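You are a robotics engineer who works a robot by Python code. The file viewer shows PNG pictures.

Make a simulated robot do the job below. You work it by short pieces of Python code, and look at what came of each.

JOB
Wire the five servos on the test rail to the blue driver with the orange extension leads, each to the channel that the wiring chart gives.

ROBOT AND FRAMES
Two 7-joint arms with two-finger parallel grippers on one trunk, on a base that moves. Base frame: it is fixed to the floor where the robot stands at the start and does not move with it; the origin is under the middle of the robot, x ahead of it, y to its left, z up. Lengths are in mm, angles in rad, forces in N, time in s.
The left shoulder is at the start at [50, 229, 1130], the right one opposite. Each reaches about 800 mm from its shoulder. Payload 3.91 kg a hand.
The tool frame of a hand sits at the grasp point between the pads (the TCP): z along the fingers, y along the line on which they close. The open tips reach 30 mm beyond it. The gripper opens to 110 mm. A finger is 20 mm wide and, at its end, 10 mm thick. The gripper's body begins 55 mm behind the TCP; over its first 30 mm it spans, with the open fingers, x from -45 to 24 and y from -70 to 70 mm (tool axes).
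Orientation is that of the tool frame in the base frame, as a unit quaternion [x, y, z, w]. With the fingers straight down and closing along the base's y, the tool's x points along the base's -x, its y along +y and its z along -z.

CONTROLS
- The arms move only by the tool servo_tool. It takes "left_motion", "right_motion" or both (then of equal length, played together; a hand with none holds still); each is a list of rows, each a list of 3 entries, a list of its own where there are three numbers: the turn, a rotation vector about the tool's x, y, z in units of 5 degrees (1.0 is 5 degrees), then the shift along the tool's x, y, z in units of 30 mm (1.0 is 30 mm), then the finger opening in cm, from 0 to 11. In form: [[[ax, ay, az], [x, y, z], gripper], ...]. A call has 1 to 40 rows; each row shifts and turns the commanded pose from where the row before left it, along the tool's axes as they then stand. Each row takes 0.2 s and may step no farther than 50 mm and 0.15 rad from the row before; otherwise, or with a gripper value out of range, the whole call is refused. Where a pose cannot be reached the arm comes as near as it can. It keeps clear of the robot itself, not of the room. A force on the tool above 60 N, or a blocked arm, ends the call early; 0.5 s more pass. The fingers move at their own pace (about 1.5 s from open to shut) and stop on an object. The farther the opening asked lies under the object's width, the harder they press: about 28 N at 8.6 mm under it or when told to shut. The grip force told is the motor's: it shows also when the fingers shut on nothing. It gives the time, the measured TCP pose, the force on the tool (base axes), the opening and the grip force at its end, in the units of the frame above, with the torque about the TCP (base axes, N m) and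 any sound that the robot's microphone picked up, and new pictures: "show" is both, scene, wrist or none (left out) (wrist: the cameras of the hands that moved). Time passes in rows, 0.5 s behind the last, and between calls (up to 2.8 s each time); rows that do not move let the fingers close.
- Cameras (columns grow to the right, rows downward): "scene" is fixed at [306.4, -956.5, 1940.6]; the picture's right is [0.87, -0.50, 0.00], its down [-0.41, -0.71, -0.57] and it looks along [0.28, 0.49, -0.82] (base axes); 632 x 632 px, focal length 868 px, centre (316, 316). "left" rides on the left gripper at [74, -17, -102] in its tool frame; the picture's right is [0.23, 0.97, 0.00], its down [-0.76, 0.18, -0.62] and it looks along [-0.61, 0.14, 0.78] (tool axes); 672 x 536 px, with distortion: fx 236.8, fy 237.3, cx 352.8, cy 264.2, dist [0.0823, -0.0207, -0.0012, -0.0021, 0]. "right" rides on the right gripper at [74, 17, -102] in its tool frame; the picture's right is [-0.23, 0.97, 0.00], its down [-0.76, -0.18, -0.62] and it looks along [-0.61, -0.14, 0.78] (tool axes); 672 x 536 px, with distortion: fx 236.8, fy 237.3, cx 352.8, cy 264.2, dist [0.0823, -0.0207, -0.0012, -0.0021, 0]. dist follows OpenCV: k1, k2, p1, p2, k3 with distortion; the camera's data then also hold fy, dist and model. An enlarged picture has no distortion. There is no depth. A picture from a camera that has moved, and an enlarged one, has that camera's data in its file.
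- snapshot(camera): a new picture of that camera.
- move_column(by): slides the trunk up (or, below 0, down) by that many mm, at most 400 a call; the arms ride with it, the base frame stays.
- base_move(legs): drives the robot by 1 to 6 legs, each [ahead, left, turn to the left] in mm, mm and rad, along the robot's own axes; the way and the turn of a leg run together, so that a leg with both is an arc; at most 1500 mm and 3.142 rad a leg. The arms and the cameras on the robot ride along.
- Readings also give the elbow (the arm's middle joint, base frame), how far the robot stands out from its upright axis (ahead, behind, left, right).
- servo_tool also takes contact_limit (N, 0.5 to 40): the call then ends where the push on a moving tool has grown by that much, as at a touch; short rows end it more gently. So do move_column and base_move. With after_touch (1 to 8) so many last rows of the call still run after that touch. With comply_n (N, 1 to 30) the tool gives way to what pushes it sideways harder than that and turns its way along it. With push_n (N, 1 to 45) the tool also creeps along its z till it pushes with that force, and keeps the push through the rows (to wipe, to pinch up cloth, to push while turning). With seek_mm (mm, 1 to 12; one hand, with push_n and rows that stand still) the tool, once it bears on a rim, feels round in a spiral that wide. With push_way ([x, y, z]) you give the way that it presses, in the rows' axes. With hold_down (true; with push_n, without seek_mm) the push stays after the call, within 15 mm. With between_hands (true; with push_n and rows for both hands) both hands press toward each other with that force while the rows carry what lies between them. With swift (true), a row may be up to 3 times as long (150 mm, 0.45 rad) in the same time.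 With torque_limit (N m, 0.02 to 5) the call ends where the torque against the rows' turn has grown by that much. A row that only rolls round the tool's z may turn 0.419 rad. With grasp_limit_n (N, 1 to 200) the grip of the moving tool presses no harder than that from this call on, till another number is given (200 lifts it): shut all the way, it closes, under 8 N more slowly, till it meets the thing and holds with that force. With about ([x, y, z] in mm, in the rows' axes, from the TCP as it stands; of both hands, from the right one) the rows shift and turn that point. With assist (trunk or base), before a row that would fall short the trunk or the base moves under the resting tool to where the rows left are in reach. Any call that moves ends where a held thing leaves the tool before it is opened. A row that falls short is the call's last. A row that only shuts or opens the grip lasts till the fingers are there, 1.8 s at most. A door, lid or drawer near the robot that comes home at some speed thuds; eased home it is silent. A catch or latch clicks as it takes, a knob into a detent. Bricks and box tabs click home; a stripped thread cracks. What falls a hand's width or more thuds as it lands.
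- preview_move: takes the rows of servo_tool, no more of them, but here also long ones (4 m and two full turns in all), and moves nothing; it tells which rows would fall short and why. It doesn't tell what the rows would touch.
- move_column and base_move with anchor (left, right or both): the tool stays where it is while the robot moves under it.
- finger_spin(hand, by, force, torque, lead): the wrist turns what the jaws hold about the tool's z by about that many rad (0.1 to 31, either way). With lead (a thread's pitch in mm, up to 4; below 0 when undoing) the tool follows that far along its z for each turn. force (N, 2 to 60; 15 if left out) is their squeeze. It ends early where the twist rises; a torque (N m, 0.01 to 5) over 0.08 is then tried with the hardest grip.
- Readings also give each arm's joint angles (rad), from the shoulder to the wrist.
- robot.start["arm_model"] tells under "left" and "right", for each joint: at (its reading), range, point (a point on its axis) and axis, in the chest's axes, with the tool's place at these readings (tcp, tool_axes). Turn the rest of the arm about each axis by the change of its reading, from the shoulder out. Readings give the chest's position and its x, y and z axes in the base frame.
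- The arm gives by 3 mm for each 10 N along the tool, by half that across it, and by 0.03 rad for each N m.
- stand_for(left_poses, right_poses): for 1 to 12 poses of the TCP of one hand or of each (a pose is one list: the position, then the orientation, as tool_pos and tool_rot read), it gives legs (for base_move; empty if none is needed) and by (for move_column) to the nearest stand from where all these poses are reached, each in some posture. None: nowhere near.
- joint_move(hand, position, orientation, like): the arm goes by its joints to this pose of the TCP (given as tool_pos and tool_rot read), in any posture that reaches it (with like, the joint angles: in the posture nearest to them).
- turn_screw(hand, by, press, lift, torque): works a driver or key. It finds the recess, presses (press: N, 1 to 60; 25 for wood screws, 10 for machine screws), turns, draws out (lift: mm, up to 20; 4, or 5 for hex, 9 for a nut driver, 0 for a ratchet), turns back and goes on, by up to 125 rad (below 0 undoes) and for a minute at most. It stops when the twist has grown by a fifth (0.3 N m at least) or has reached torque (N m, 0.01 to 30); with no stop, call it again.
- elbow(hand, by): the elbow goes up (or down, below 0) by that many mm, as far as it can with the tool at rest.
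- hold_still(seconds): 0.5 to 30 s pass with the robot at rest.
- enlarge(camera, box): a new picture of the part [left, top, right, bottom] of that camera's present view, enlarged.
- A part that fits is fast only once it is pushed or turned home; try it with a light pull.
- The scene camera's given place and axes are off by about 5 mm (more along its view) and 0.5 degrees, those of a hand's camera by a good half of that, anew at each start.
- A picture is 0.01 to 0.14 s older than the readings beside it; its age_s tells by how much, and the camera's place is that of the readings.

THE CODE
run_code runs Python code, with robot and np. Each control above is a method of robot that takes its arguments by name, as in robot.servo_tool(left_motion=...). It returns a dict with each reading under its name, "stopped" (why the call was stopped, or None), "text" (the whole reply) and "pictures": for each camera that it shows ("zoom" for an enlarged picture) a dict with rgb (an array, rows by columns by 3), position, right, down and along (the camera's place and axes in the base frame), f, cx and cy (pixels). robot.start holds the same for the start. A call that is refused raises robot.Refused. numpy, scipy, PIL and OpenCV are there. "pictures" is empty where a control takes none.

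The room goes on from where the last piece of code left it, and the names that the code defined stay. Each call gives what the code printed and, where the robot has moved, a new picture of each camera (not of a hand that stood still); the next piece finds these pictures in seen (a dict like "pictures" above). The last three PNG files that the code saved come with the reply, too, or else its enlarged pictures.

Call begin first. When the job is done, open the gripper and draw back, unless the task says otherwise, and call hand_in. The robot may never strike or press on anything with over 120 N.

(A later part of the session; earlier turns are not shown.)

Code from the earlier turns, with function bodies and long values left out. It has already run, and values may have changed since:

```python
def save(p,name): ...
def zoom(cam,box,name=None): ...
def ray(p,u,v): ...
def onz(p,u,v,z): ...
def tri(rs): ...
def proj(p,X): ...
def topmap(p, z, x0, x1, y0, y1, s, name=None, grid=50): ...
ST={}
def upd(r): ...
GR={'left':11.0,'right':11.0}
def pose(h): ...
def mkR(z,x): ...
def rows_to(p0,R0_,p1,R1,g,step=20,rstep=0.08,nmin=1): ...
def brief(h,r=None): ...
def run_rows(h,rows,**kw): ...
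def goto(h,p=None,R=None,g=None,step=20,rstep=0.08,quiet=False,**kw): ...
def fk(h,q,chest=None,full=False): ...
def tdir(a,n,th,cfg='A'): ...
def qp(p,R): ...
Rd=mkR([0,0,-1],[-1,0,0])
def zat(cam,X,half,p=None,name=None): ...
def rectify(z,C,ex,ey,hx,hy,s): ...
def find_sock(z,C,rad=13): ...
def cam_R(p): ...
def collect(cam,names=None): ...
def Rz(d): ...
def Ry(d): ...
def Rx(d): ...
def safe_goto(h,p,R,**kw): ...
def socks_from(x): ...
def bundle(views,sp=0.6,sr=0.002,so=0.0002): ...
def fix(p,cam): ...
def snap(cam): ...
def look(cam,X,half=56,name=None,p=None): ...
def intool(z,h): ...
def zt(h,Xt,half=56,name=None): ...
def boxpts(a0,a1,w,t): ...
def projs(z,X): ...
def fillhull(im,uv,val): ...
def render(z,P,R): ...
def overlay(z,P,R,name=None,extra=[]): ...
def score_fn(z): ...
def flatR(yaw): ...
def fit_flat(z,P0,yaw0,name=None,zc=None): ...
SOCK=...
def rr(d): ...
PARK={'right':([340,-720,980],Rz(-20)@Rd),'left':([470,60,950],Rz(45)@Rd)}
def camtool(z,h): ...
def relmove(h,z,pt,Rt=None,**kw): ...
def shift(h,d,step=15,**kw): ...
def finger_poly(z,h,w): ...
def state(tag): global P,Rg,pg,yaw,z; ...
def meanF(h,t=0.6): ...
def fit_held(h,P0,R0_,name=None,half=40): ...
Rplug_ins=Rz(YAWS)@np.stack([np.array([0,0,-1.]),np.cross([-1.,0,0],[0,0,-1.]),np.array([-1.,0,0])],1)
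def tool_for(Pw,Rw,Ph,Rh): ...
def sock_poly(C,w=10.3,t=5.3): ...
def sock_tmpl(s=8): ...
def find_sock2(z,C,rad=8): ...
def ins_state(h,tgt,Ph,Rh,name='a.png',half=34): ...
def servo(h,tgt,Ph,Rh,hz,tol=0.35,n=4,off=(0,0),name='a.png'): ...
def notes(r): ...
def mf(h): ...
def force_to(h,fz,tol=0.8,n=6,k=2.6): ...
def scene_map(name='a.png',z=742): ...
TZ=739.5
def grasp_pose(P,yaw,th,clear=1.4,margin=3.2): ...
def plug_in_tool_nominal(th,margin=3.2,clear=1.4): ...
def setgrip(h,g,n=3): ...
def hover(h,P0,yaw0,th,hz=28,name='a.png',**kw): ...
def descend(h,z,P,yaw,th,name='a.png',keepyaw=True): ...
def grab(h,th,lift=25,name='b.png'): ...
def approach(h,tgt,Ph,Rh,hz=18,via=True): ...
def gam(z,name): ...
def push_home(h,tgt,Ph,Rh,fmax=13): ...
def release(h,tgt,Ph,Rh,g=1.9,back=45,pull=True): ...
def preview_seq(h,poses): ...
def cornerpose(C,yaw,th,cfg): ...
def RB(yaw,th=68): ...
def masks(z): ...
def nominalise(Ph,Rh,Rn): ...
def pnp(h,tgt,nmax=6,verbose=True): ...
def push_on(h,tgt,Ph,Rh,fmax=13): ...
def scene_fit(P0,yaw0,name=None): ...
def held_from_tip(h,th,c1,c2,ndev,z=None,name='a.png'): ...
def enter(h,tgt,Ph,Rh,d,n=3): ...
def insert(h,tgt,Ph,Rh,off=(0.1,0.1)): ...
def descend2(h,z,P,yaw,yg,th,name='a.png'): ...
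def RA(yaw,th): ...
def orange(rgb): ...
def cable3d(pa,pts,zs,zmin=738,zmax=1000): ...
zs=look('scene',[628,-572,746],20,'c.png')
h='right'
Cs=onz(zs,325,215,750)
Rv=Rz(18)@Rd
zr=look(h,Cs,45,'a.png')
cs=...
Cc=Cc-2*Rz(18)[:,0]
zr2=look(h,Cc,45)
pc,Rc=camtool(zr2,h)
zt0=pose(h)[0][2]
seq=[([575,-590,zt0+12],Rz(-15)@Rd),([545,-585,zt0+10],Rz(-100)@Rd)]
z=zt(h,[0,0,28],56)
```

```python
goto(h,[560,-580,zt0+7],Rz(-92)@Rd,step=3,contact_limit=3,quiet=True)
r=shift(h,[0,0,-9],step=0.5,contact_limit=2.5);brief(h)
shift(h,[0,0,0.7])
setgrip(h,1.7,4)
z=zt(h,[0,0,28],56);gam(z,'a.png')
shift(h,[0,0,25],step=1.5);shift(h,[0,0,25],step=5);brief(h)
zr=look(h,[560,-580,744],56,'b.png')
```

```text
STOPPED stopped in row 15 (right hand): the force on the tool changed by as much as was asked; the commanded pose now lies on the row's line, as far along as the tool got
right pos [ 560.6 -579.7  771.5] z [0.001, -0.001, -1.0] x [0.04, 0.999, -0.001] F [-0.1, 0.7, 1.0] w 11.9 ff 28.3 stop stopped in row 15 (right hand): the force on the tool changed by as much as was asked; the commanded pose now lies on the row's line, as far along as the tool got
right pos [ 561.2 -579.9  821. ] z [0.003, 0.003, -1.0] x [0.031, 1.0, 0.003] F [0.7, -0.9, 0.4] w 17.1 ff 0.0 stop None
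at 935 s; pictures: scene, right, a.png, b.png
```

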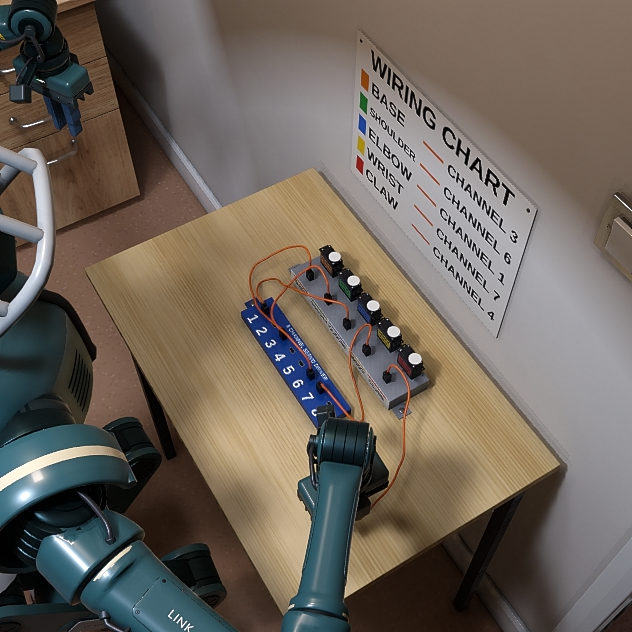

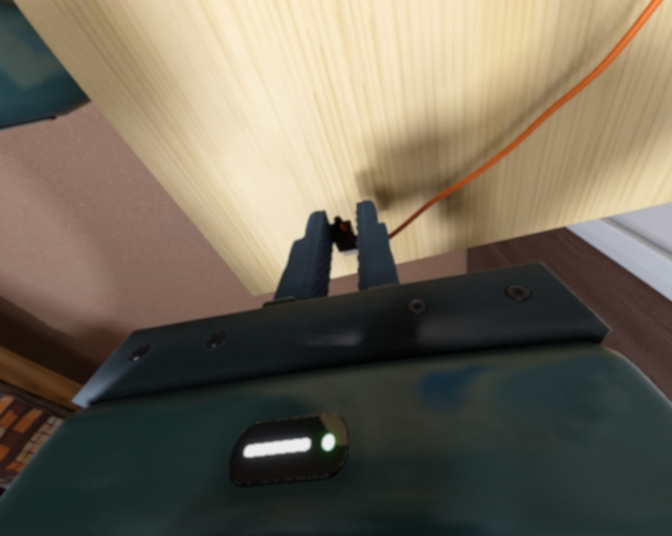

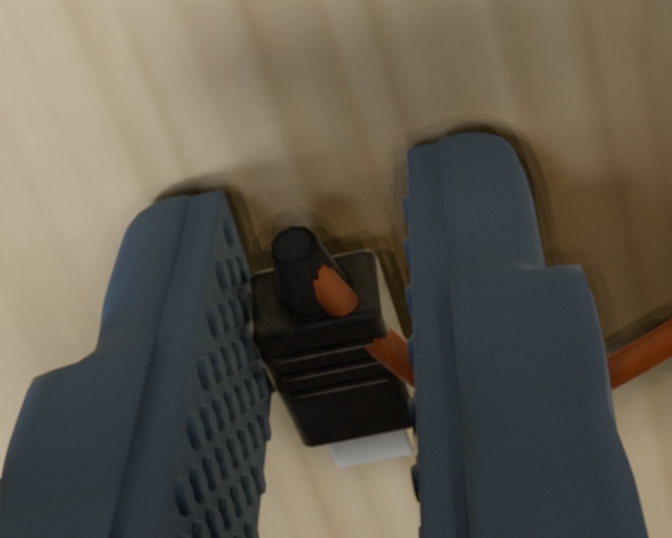

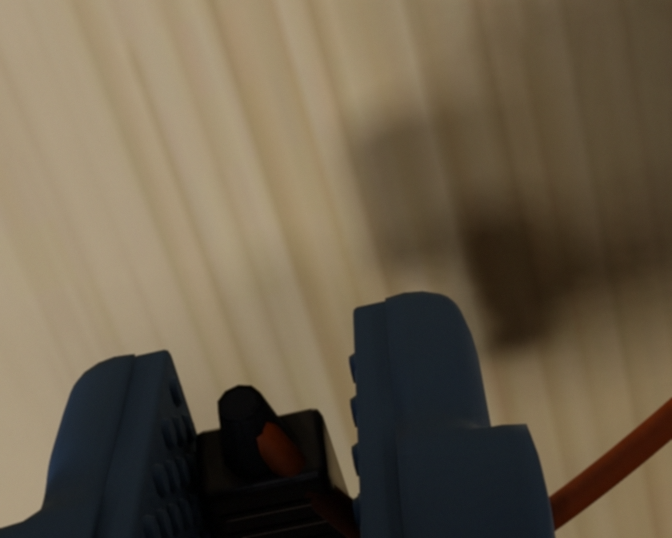

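```python
shift(h,[0,0,-42],step=4,contact_limit=2.5)
r=shift(h,[0,0,-7],step=0.6,contact_limit=2.5);brief(h)
shift(h,[0,0,1.0])
for gg in(2.2,2.7,3.2,3.6): setgrip(h,gg,2)
z=zt(h,[-5,0,28],56);gam(z,'a.png')
shift(h,[0,22,0],step=1.5);shift(h,[0,5,20],step=2);shift(h,[0,-25,30],step=5);brief(h)
zr=look(h,[560,-585,744],56,'b.png')
```

```text
right pos [ 561.1 -579.6  773.4] z [0.003, -0.0, -1.0] x [0.031, 1.0, 0.0] F [0.2, 0.1, -0.6] w 17.1 ff 0.8 stop None
right pos [ 560.5 -576.6  823.3] z [0.0, 0.0, -1.0] x [0.031, 1.0, 0.0] F [-0.4, 0.0, -0.7] w 36.2 ff 0.0 stop None
at 952 s; pictures: scene, right, a.png, b.png
```

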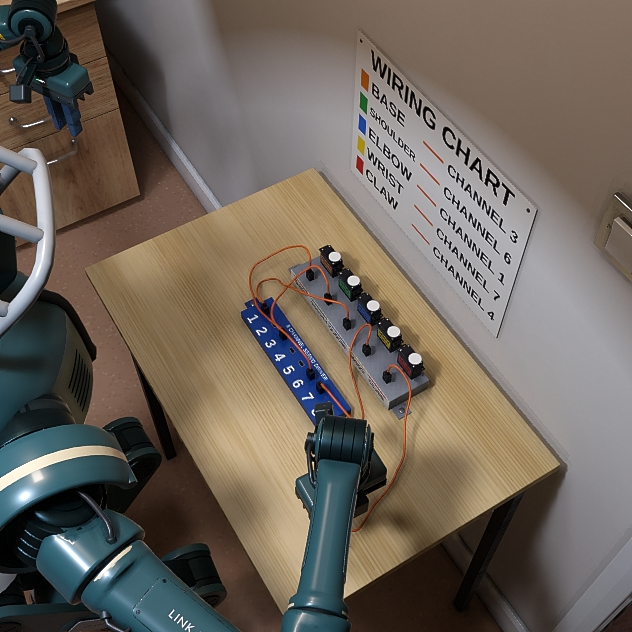

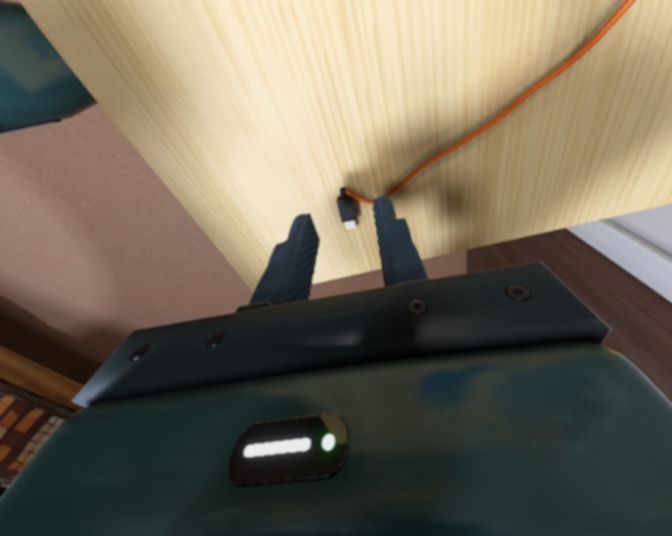

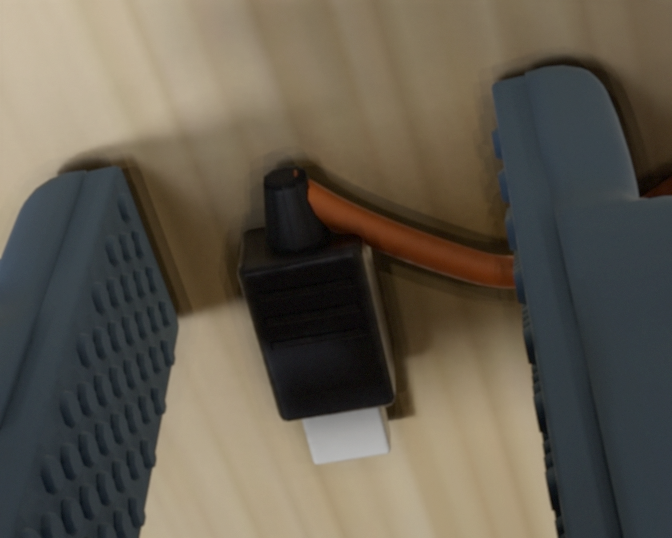

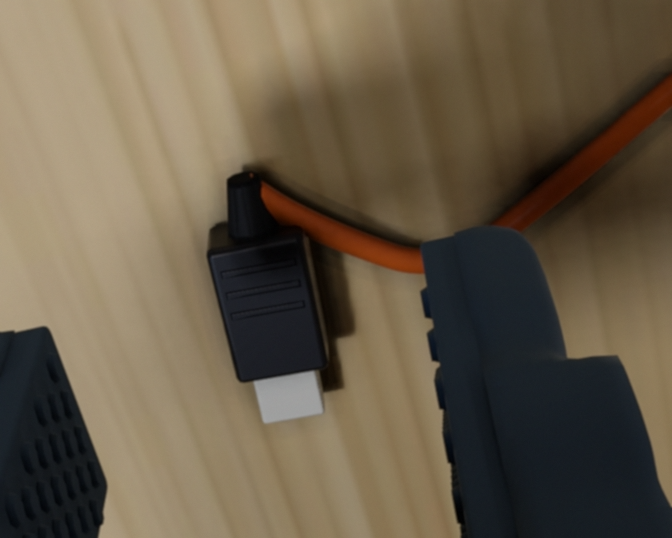

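```python
P,yaw=fit_flat(zr,np.array([562,-592,TZ+4]),-97,'c.png')
Rv=Rz(yaw)@Rd;Cg=P+1.0*Rz(yaw)[:,0]
setgrip(h,2.1,3)
relmove(h,zr,[Cg[0],Cg[1],786],Rv,step=5)
zr=look(h,P,45);P,yaw=fit_flat(zr,P,yaw,None);Cg=P+1.0*Rz(yaw)[:,0]
relmove(h,zr,[Cg[0],Cg[1],779],Rv,step=2,contact_limit=3)
r=shift(h,[0,0,-11],step=0.5,contact_limit=3);brief(h);zt0=pose(h)[0][2]
z=zt(h,[0,0,28],50);gam(z,'a.png')
```

```text
plug [ 554.  -602.9  743.5] yaw -94.5 q 0.78
plug [ 553.9 -602.8  743.5] yaw -93.4 q 0.57
STOPPED stopped in row 22 (right hand): the force on the tool changed by as much as was asked; the commanded pose now lies on the row's line, as far along as the tool got
right pos [ 555.6 -601.2  769.7] z [0.001, 0.001, -1.0] x [0.083, 0.997, 0.001] F [-0.3, -0.4, 0.2] w 21.1 ff 0.0 stop stopped in row 22 (right hand): the force on the tool changed by as much as was asked; the commanded pose now lies on the row's line, as far along as the tool got
at 961 s; pictures: scene, right, c.png, a.png
```

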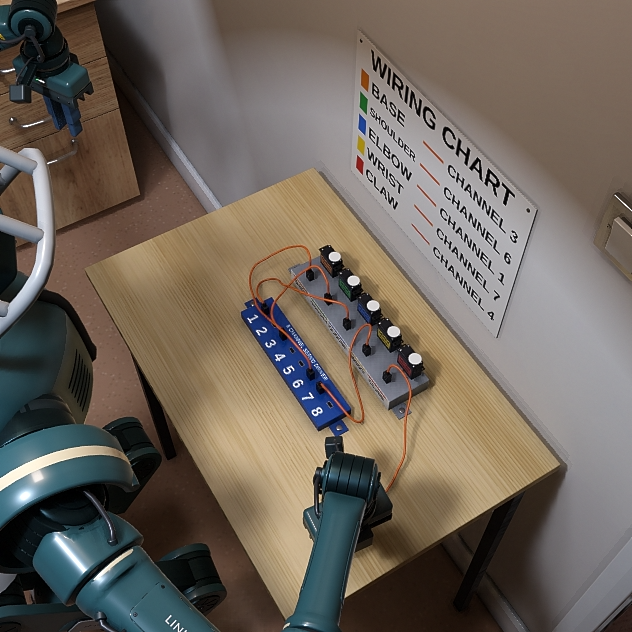

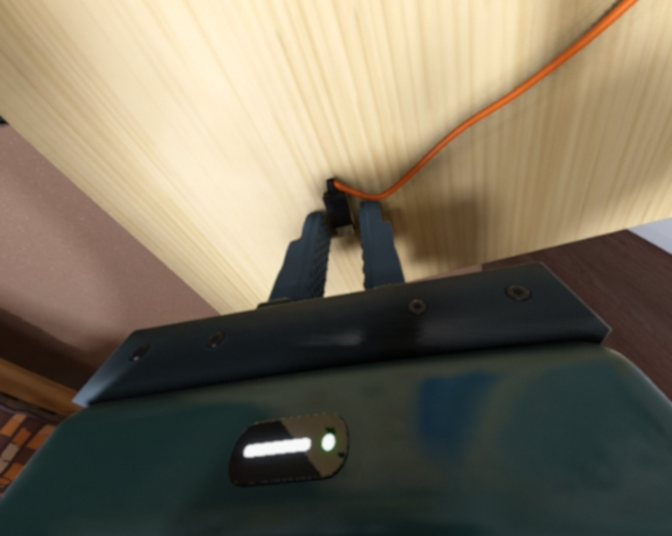

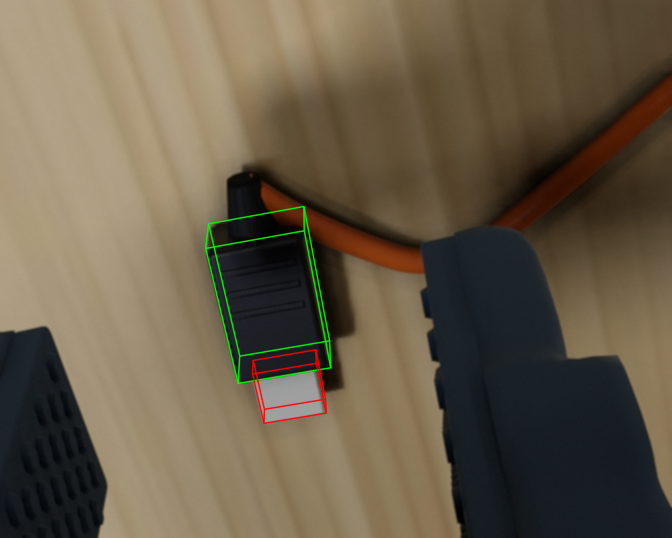

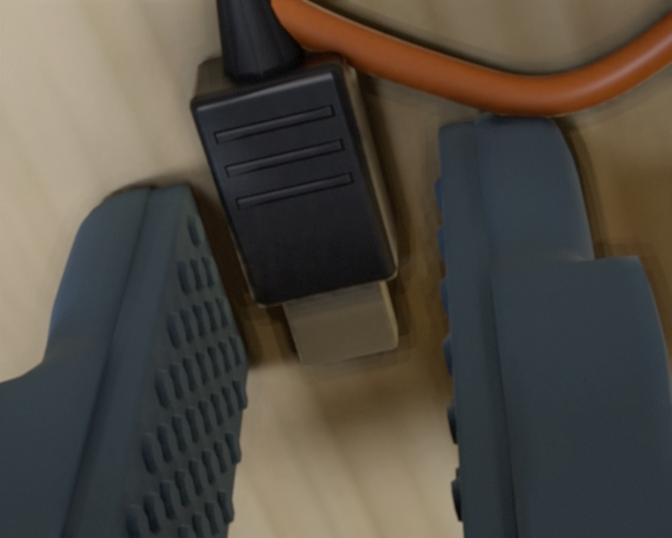

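```python
shift(h,[0,0,0.8])
setgrip(h,1.6,2);setgrip(h,0);brief(h)
shift(h,[0,0,5],step=2)
seq=[([525,-590,zt0+6],Rz(-140)@Rd),([500,-570,zt0+6],Rz(-180)@Rd)]
preview_seq(h,seq)
for p,R in seq:
    r=goto(h,p,R,step=3,rstep=0.05,contact_limit=2.5,quiet=True);brief(h)
    if r['stopped']:break
shift(h,[8,0,0],step=2)
r=shift(h,[0,0,-8],step=0.5,contact_limit=2.5);brief(h)
shift(h,[0,0,0.7])
for gg in(1.8,2.4,3.0): setgrip(h,gg,2)
shift(h,[0,0,20],step=2);shift(h,[0,0,30],step=6);brief(h)
zr=look(h,[515,-570,744],56);P,yaw=fit_flat(zr,np.array([508,-570,TZ+4]),180,'a.png')
```

```text
right pos [ 556.2 -602.2  770.6] z [0.001, 0.001, -1.0] x [0.083, 0.997, 0.001] F [0.2, -0.4, -0.5] w 11.8 ff 28.0 stop None
[2, 4] every row is in reach
right pos [ 523.5 -590.7  776.9] z [0.003, -0.001, -1.0] x [0.766, 0.643, 0.001] F [-0.2, -0.1, -0.2] w 11.8 ff 27.8 stop None
right pos [ 501.3 -570.   774.5] z [-0.004, 0.004, -1.0] x [1.0, 0.0, -0.004] F [0.1, 1.0, 0.7] w 11.8 ff 28.2 stop None
STOPPED stopped in row 11 (right hand): the force on the tool changed by as much as was asked; the commanded pose now lies on the row's line, as far along as the tool got
right pos [ 508.8 -569.4  771.4] z [-0.004, 0.004, -1.0] x [1.0, 0.002, -0.004] F [0.5, 0.0, 0.8] w 11.8 ff 28.0 stop stopped in row 11 (right hand): the force on the tool changed by as much as was asked; the commanded pose now lies on the row's line, as far along as the tool got
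right pos [ 506.4 -570.3  822. ] z [-0.004, 0.004, -1.0] x [1.0, 0.002, -0.004] F [0.0, -0.7, -0.4] w 30.2 ff 0.0 stop None
plug [ 508.7 -570.2  743.5] yaw 182.0 q 0.77
at 982 s; pictures: scene, right, a.png
```

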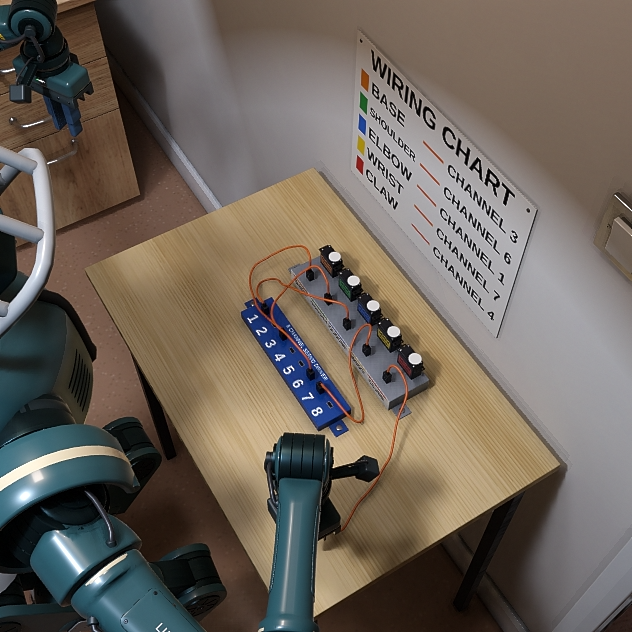

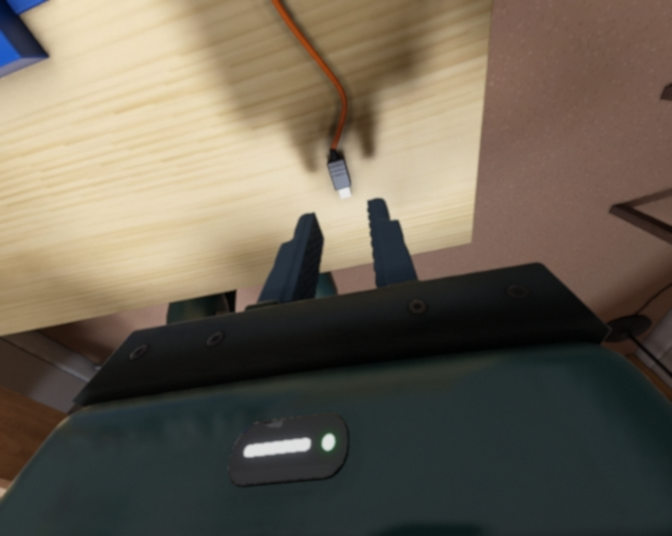

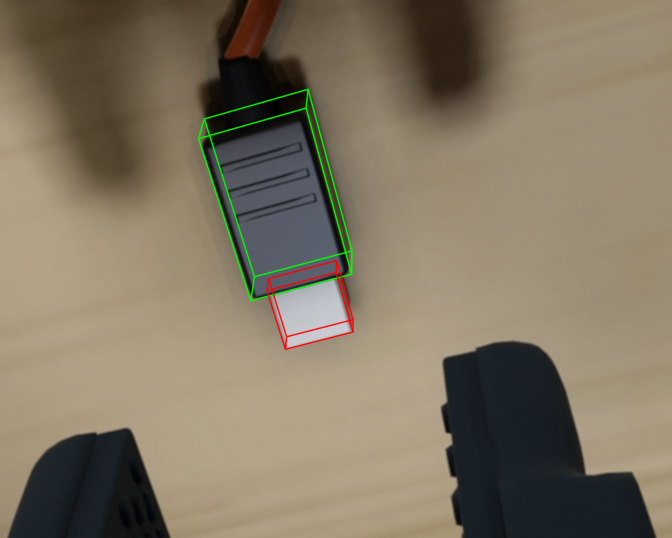

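```python
GR[h]=2.1
g=grasp_pose(P,yaw,38)
seq=[([520,-600,900],RB(-180,90)),([520,-600,900],RB(-90,90)),([520,-600,900],RB(0,90)),(g[0]+[0,0,60],g[1]),g]
preview_seq(h,seq)
for p,R in seq[:3]: safe_goto(h,p,R,quiet=True)
z,P,yaw=hover(h,P,yaw,38)
```

```text
[1, 5, 9, 11, 12] every row is in reach
plug [ 506.8 -570.1  743.5] yaw 182.8 q 0.76
right pos [ 541.1 -567.8  796.2] z [-0.788, -0.031, -0.615] x [-0.615, -0.018, 0.789] F [-0.3, 0.6, -0.7] w 21.1 ff 0.0 stop None
elbow [464.4, -726.4, 1023.1] [1.422, 0.801, -1.831, 1.468, -1.101, 1.937, -2.485]
at 995 s; pictures: scene, right, a.png
```

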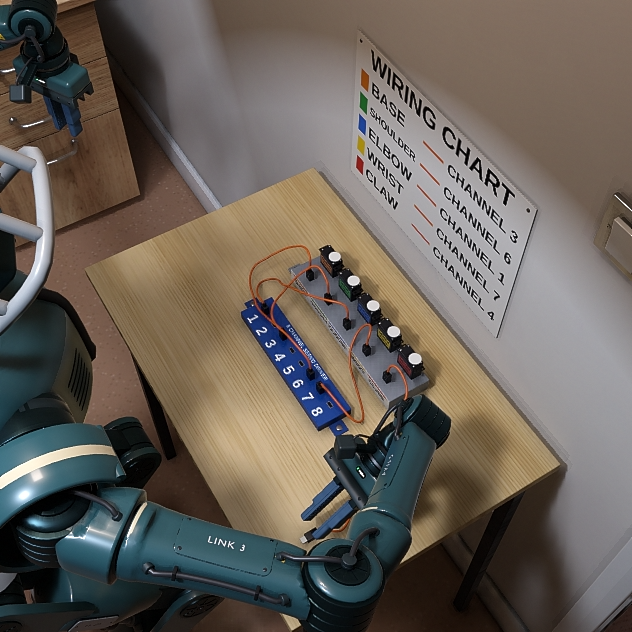

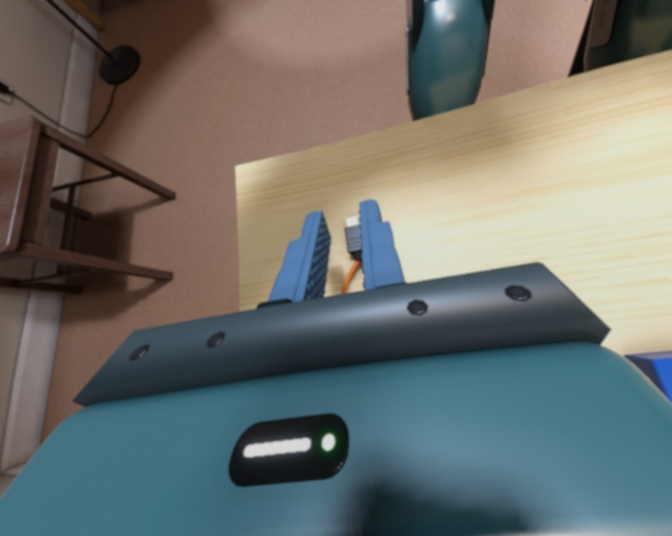

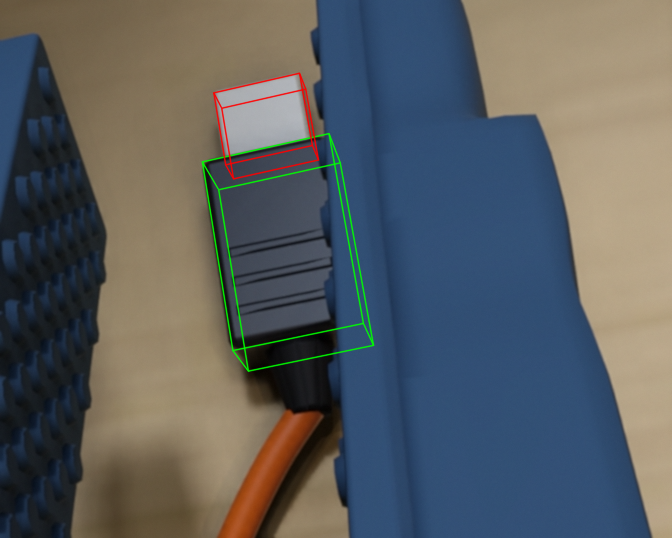

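```python
z,P,ea=descend(h,z,P,182.5,38)
if abs(ea[0])<1.3 and abs(ea[1])<2.5:
    Ph,Rh,Rn=grab(h,38,lift=20)
```

```text
plug [ 508.1 -568.5  743.5] yaw 183.4 q 0.79
  e(a,w,z) [-1.  -0.5 -9.8]
plug [ 508.7 -568.6  743.5] yaw 182.9 q 0.80
  e(a,w,z) [ -0.3  -1.1 -10.3]
plug [ 508.2 -569.5  743.5] yaw 183.1 q 0.78
  e(a,w,z) [  1.3   1.  -12.4]
STOPPED stopped in row 11 (right hand): the force on the tool changed by as much as was asked; the commanded pose now lies on the row's line, as far along as the tool got
  corner z 739.449210756127 F [-0.2, -0.4, 0.5]
plug [ 507.7 -569.   742.1] yaw 183.0 q 0.81
  e(a,w,z) [-1.5 -0.9 -0.1]
STOPPED stopped in row 8 (right hand): the force on the tool changed by as much as was asked; the commanded pose now lies on the row's line, as far along as the tool got
  corner z 739.870867691908 F [-0.2, 0.2, -0.1]
plug [ 507.5 -568.6  742.6] yaw 182.9 q 0.79
  e(a,w,z) [1.  0.7 0. ]
right pos [ 542.6 -566.8  767.4] z [-0.788, -0.036, -0.614] x [-0.614, -0.023, 0.789] F [-1.0, -0.6, 0.6] w 11.8 ff 28.0 stop None
right pos [ 542.6 -567.3  786.9] z [-0.788, -0.036, -0.614] x [-0.614, -0.023, 0.789] F [0.3, 0.4, -0.5] w 11.8 ff 27.6 stop None
held dev a,w,n,pitch,yaw [ 0.3  0.3 -0.4 -0.  -0.5] P [ 1.5 -0.3 41.1]
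at 1007 s; pictures: scene, right, a.png, b.png
```

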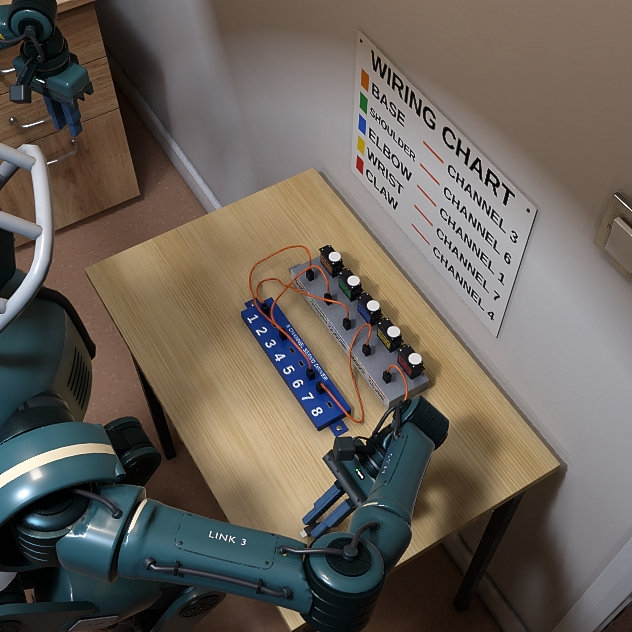

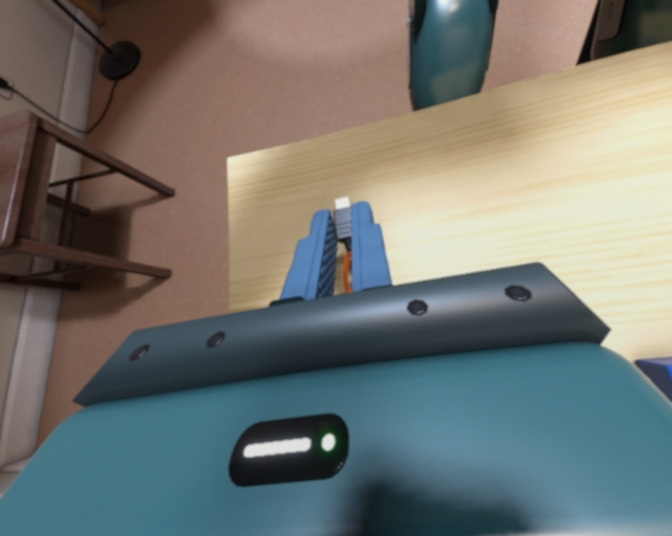

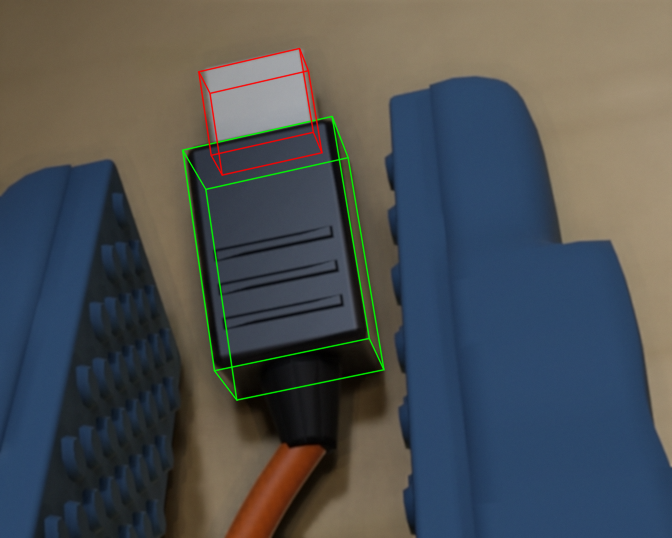

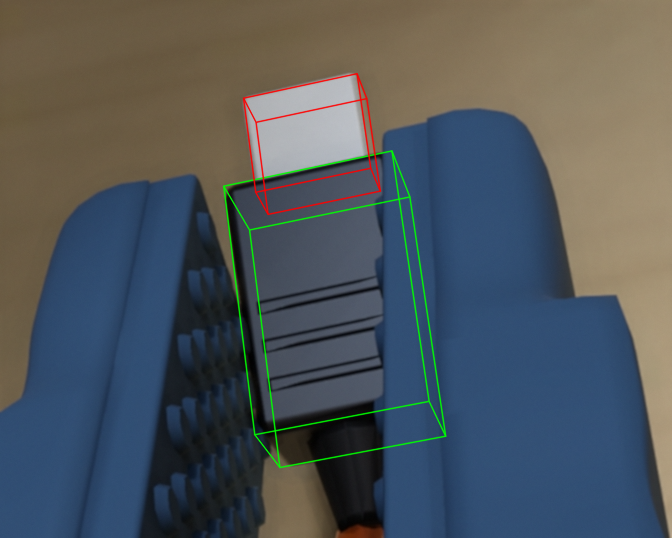

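```python
Ph,Rh=held_from_tip(h,38,(244,97),(358,72),0.2,name=None)
tgt='D4'
seq=[([590,-530,860],RA(182,60)),([640,-450,950],RA(181,100)),tool_for([660,-300,930],Rplug_ins,Ph,Rh),tool_for([600,-280,870],Rplug_ins,Ph,Rh),tool_for([590,-288,800],Rplug_ins,Ph,Rh),tool_for(SOCK[tgt]+[-22,0,26],Rplug_ins,Ph,Rh)]
preview_seq(h,seq)
for p,R in seq:
    p0,R0_=pose(h);t=robot.preview_move(right_motion=rows_to(p0,R0_,np.array(p,float),R,0))['text']
    if 'every row' not in t: print(t);break
    r=goto(h,p,R,step=5,rstep=0.04,contact_limit=3,quiet=True);brief(h)
    if r['stopped']:break
z,d,rot=ins_state(h,tgt,Ph,Rh,half=56)
zoom('scene',[240,240,460,460],'b.png');
```

```text
dev a,w,n [0.1 0.  0.2]
[1, 3, 5, 6, 7, 8] every row is in reach
right pos [ 589.2 -529.7  859.9] z [-0.497, -0.016, -0.868] x [-0.867, -0.035, 0.497] F [0.1, 0.2, -0.4] w 11.8 ff 27.7 stop None
right pos [ 639.6 -448.7  950.3] z [0.171, 0.003, -0.985] x [-0.985, -0.012, -0.171] F [0.1, -0.8, 0.5] w 11.8 ff 27.6 stop None
right pos [ 638.3 -303.4  964.2] z [0.614, 0.013, -0.789] x [-0.789, -0.025, -0.615] F [0.4, -0.1, -0.9] w 11.8 ff 28.3 stop None
right pos [ 574.5 -279.1  898.6] z [0.616, 0.016, -0.787] x [-0.787, -0.016, -0.617] F [0.1, -0.1, -1.0] w 11.8 ff 27.6 stop None
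right pos [ 568.7 -290.1  836.2] z [0.616, 0.015, -0.787] x [-0.787, -0.014, -0.617] F [-0.2, 0.5, 0.2] w 11.8 ff 27.5 stop None
right pos [ 595.3 -288.9  814.8] z [0.612, 0.006, -0.791] x [-0.791, -0.019, -0.612] F [-0.2, 0.8, -0.7] w 11.8 ff 28.0 stop None
pnp {'D4': 0.78, 'D5': 0.87, 'D2': 0.82, 'D8': 0.79} dP [-1.5  0.8 -1.7] res 0.11
tip-socket [-24.48, 1.31, 16.53] rot [-0.3  0.2 -0. ] F [-0.2, 0.8, -0.7]
at 1033 s; pictures: scene, right, a.png, b.png
```

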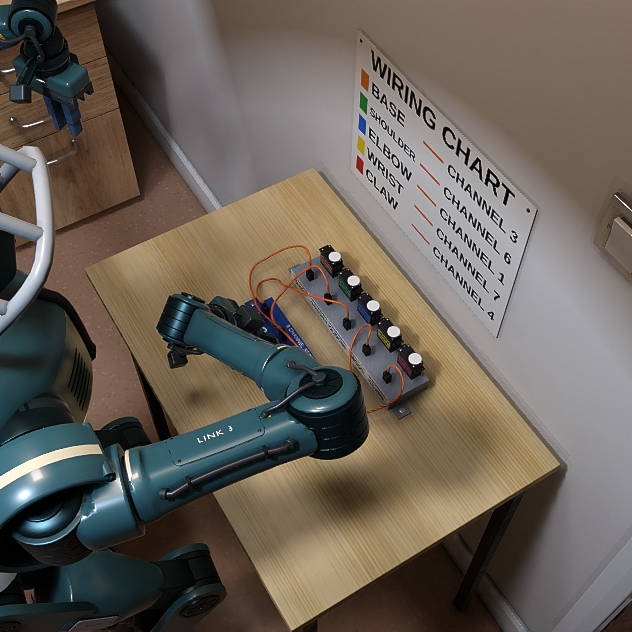

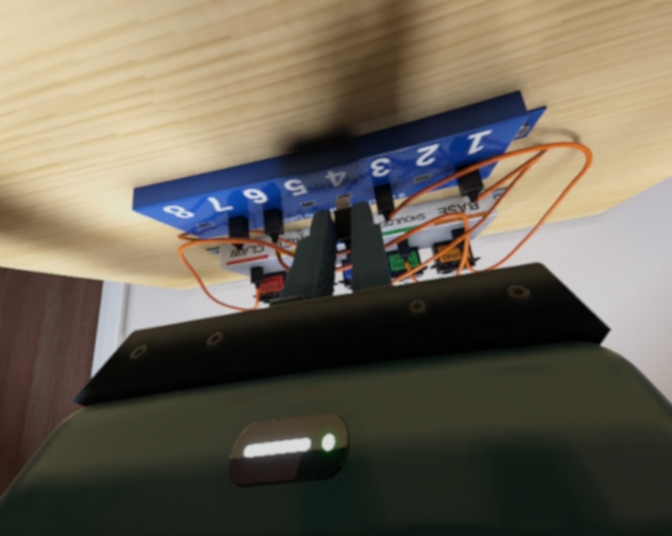

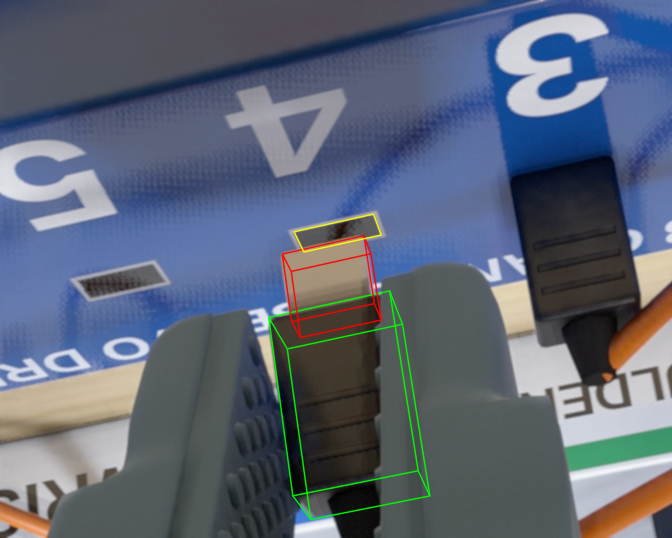

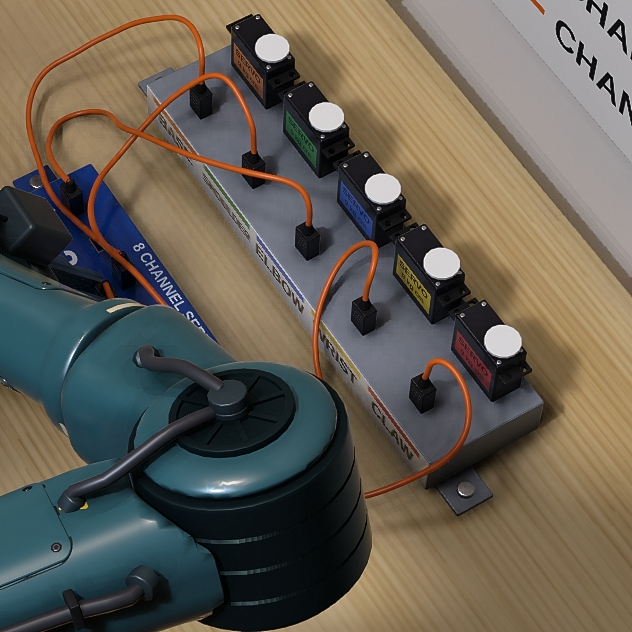

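```python
print(h,tgt,pose(h))
```

```text
right D4 (array([ 595.3, -288.9,  814.8]), array([[-0.8, -0. ,  0.6],
       [-0. ,  1. ,  0. ],
       [-0.6, -0. , -0.8]]))
at 1033 s; pictures: none, as the robot has not moved
```

```python
z,d,rot=ins_state(h,tgt,Ph,Rh,name=None)
r=shift(h,[24,-1.5,-7],step=3,contact_limit=3);brief(h)
z,d,rot=ins_state(h,tgt,Ph,Rh);gam(z,'b.png')
```

```text
pnp {'D4': 0.78, 'D5': 0.87, 'D2': 0.82, 'D8': 0.79} dP [-1.5  0.8 -1.7] res 0.11
tip-socket [-24.48, 1.31, 16.53] rot [-0.3  0.2 -0. ] F [-0.2, 0.8, -0.7]
right pos [ 618.4 -290.6  807.4] z [0.612, 0.006, -0.791] x [-0.791, -0.019, -0.612] F [0.0, -1.1, -0.7] w 11.8 ff 28.2 stop None
pnp {'D4': 0.69, 'D5': 0.76, 'D2': 0.79, 'D8': 0.84} dP [-0.7  0.  -1.5] res 0.14
tip-socket [-0.42, -1.29, 9.19] rot [-0.4  0.2 -0.1] F [0.0, -1.1, -0.7]
at 1035 s; pictures: scene, right, a.png, b.png
```

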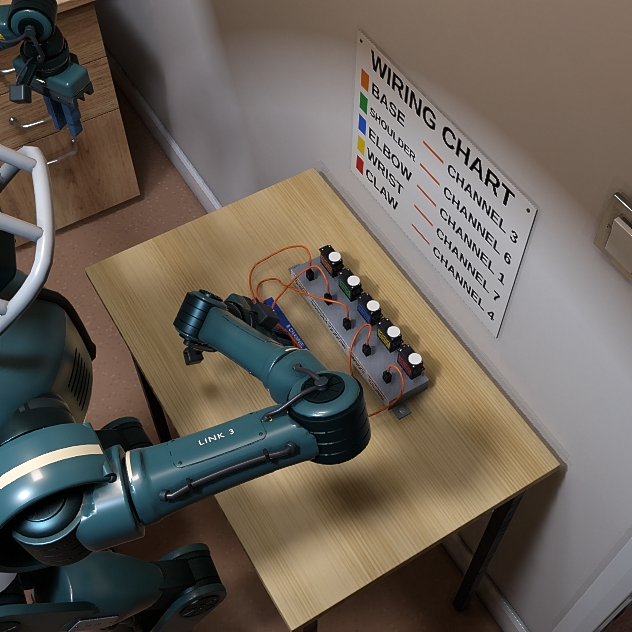

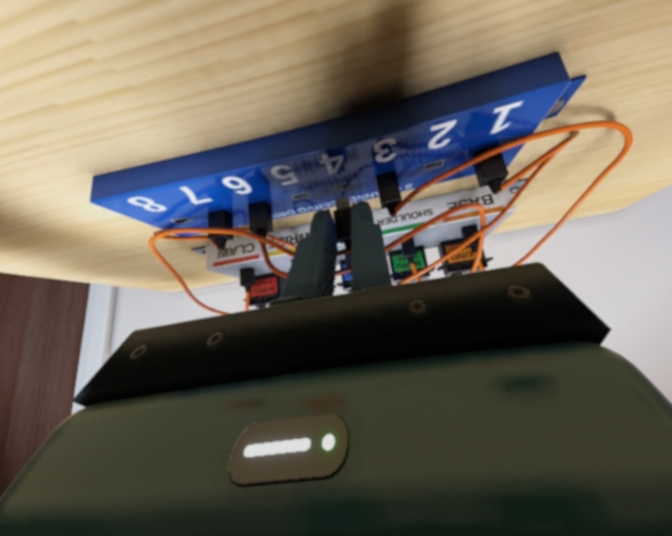

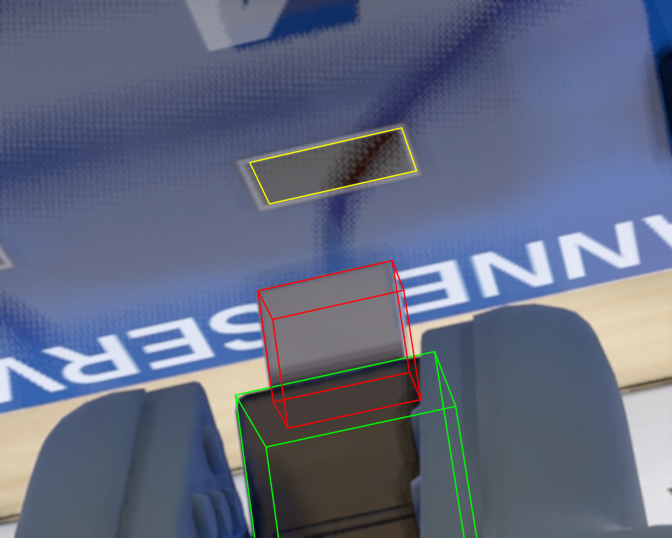

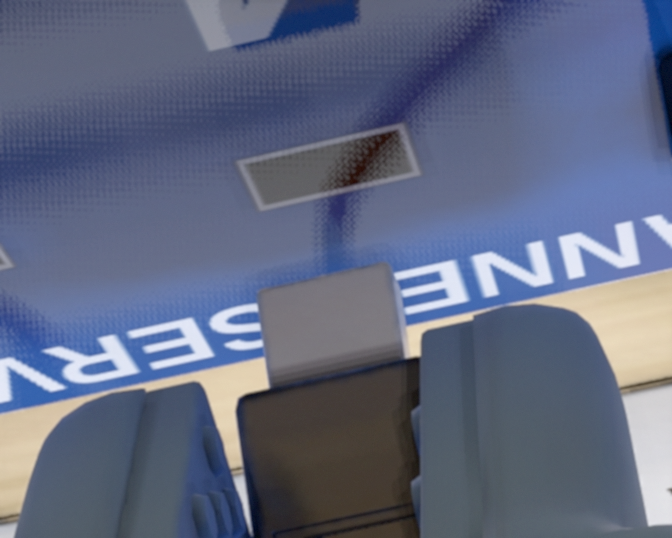

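```python
z,d=insert(h,tgt,Ph,Rh,off=(0.1,0.0));brief(h)
```

```text
pnp {'D4': 0.69, 'D5': 0.76, 'D2': 0.79, 'D8': 0.84} dP [-0.7  0.  -1.5] res 0.14
tip-socket [-0.42, -1.28, 9.19] rot [-0.4  0.2 -0.1] F [0.0, -1.1, -0.7]
pnp {'D4': 0.63, 'D5': 0.78, 'D2': 0.78, 'D8': 0.83} dP [-0.9 -0.4 -0.8] res 0.09
tip-socket [0.27, 0.25, 5.51] rot [-0.3  0.2 -0.2] F [0.4, -0.8, 0.1]
pnp {'D4': 0.57, 'D5': 0.8, 'D2': 0.79, 'D8': 0.83} dP [-0.7 -0.  -1.3] res 0.13
tip-socket [-0.12, 0.37, 4.65] rot [-0.3  0.2 -0.1] F [0.2, 0.5, 0.1]
STOPPED stopped in row 15 (right hand): the force on the tool changed by as much as was asked; the commanded pose now lies on the row's line, as far along as the tool got
pnp {'D4': 0.51, 'D5': 0.75, 'D2': 0.81, 'D8': 0.79} dP [-0.7  0.4 -1.2] res 0.09
tip-socket [0.05, 0.92, -1.62] rot [-0.4 -0.2 -0.2] F [0.2, -0.5, 0.2]
  F [ 1.3 -0.8  0.5] -> [2.1, -1.5, 3.7] z 797.1
  F [ 1.9 -1.8  4.2] -> [-1.1, -3.1, 7.4] z 794.1
  F [-1.1 -3.6  7.3] -> [0.2, 0.5, 6.0] z 792.1
  F [-0.2  0.5  6.2] -> [1.3, -0.6, 8.9] z 788.7
  F [0.7 0.1 8.3] -> [-1.6, -0.3, 12.6] z 788.6
pnp {'D4': 0.45, 'D5': 0.75, 'D2': 0.8, 'D8': 0.88} dP [-1.2 -0.4 -2.2] res 0.15
tip-socket [1.11, -0.02, -8.89] rot [ 0.1 -0.6  0.3] F [-2.3, -0.3, 12.5]
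right pos [ 620.5 -290.9  788.6] z [0.623, 0.018, -0.782] x [-0.782, -0.021, -0.623] F [-2.3, -0.3, 12.5] w 11.8 ff 27.9 stop None
at 1051 s; pictures: scene, right, a.png, b.png
```

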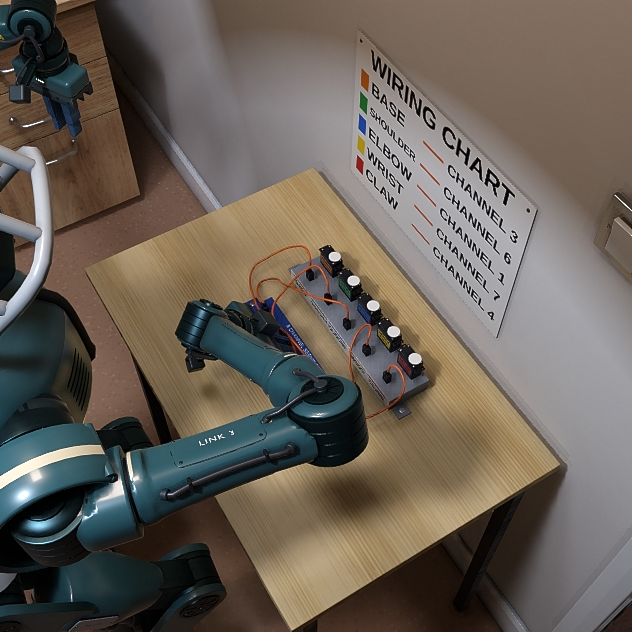

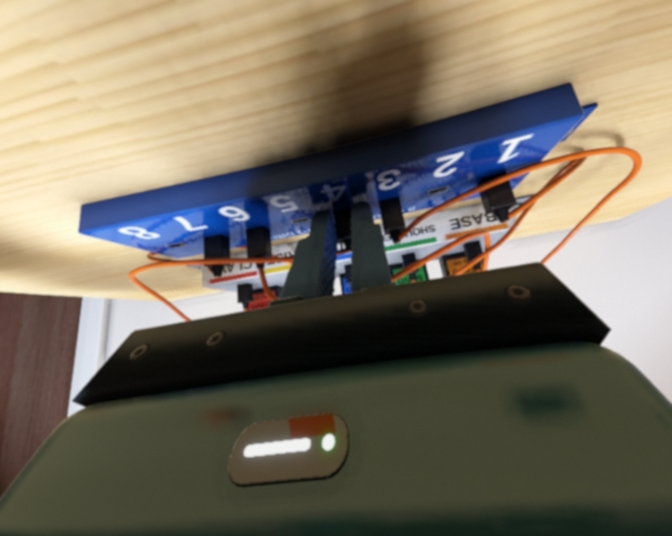

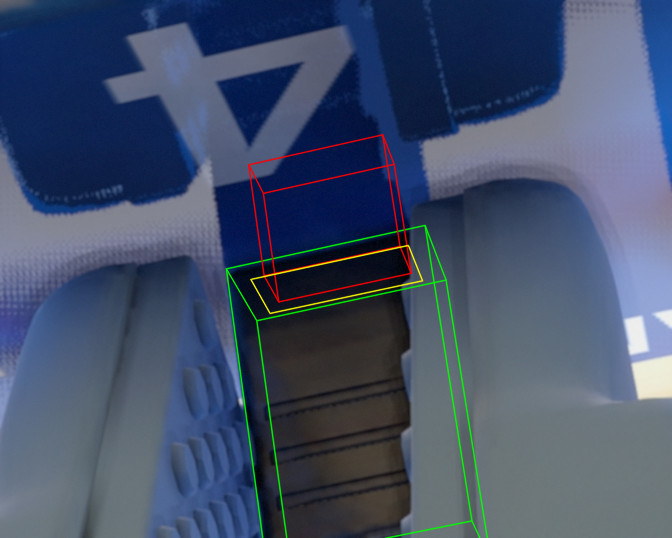

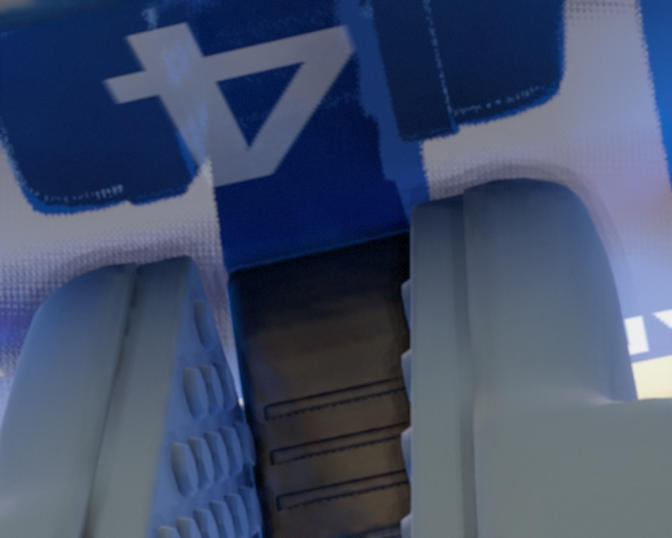

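```python
release(h,tgt,Ph,Rh,g=1.7)
```

```text
F [-1.4  0.1 12.7]
  F [ 0.1 -1.3  8.8]
  F [ 0.3 -0.8  2.4]
  F [ 1.7  2.  -2.5]
pnp {'D4': 0.44, 'D5': 0.73, 'D2': 0.83, 'D8': 0.85} dP [ 0.2  0.3 -0.2] res 0.09
tip-socket [0.52, 0.28, -8.67] rot [0.1 0.3 0.4] F [1.1, 1.2, -2.2]
  F [ 1.8  2.4 -2.5]
  F [0.9 0.8 4.3]
  F [-0.9 -0.9  9. ]
  F [-0.8 -1.8  9.2]
  F [-0.2  2.6  2. ]
right pos [ 619.9 -291.4  789.1] z [0.613, 0.013, -0.79] x [-0.79, -0.021, -0.613] F [0.3, 0.5, -0.7] w 17.1 ff 0.0 stop None
right pos [ 593.9 -291.3  823.3] z [0.613, 0.013, -0.79] x [-0.79, -0.021, -0.613] F [-0.2, 0.3, -0.1] w 17.1 ff 0.0 stop None
at 1064 s; pictures: scene, right, a.png
```

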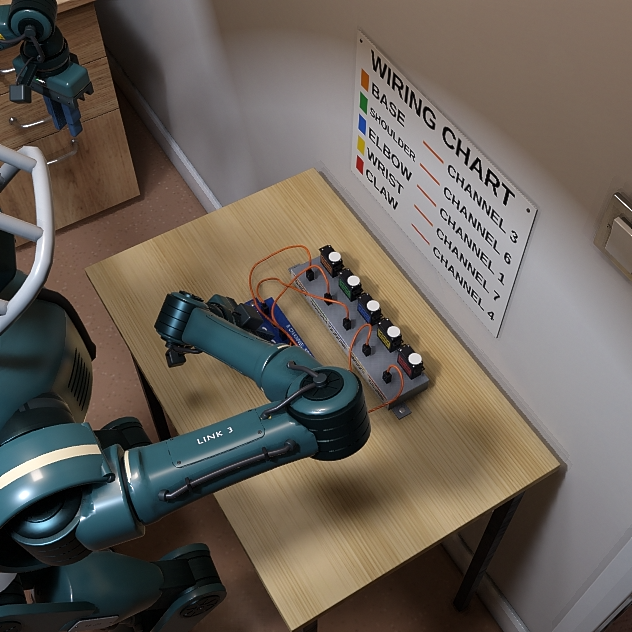

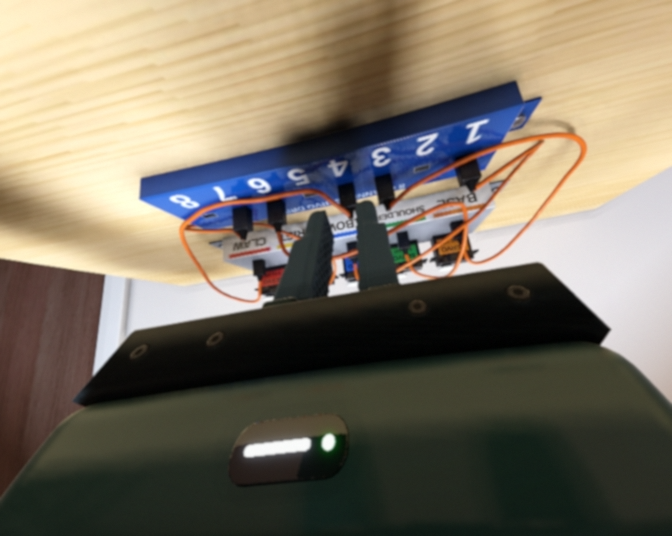

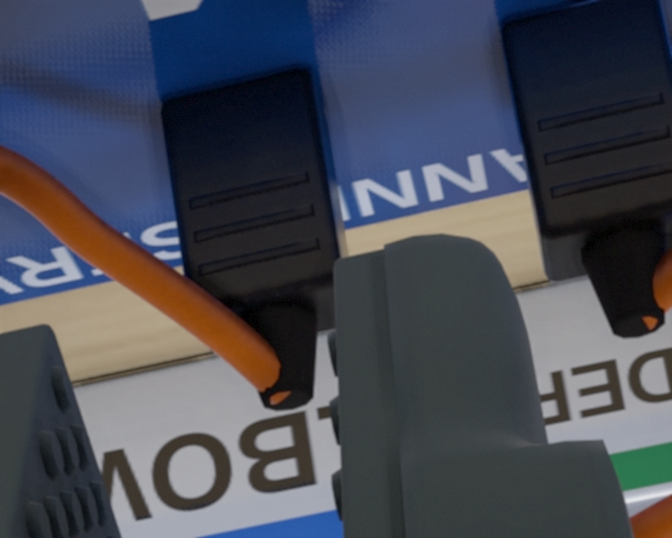

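```python
pc,Rc=pose(h);shift(h,-Rc[:,2]*30+np.array([-20,0,0]),step=6,contact_limit=3);brief(h)
z=look(h,SOCK['D4']+[0,0,15],110);gam(z,'a.png')
```

```text
right pos [ 554.9 -291.6  848. ] z [0.613, 0.013, -0.79] x [-0.79, -0.021, -0.613] F [0.6, 0.4, 0.4] w 17.1 ff 0.1 stop None
at 1066 s; pictures: scene, right, a.png
```

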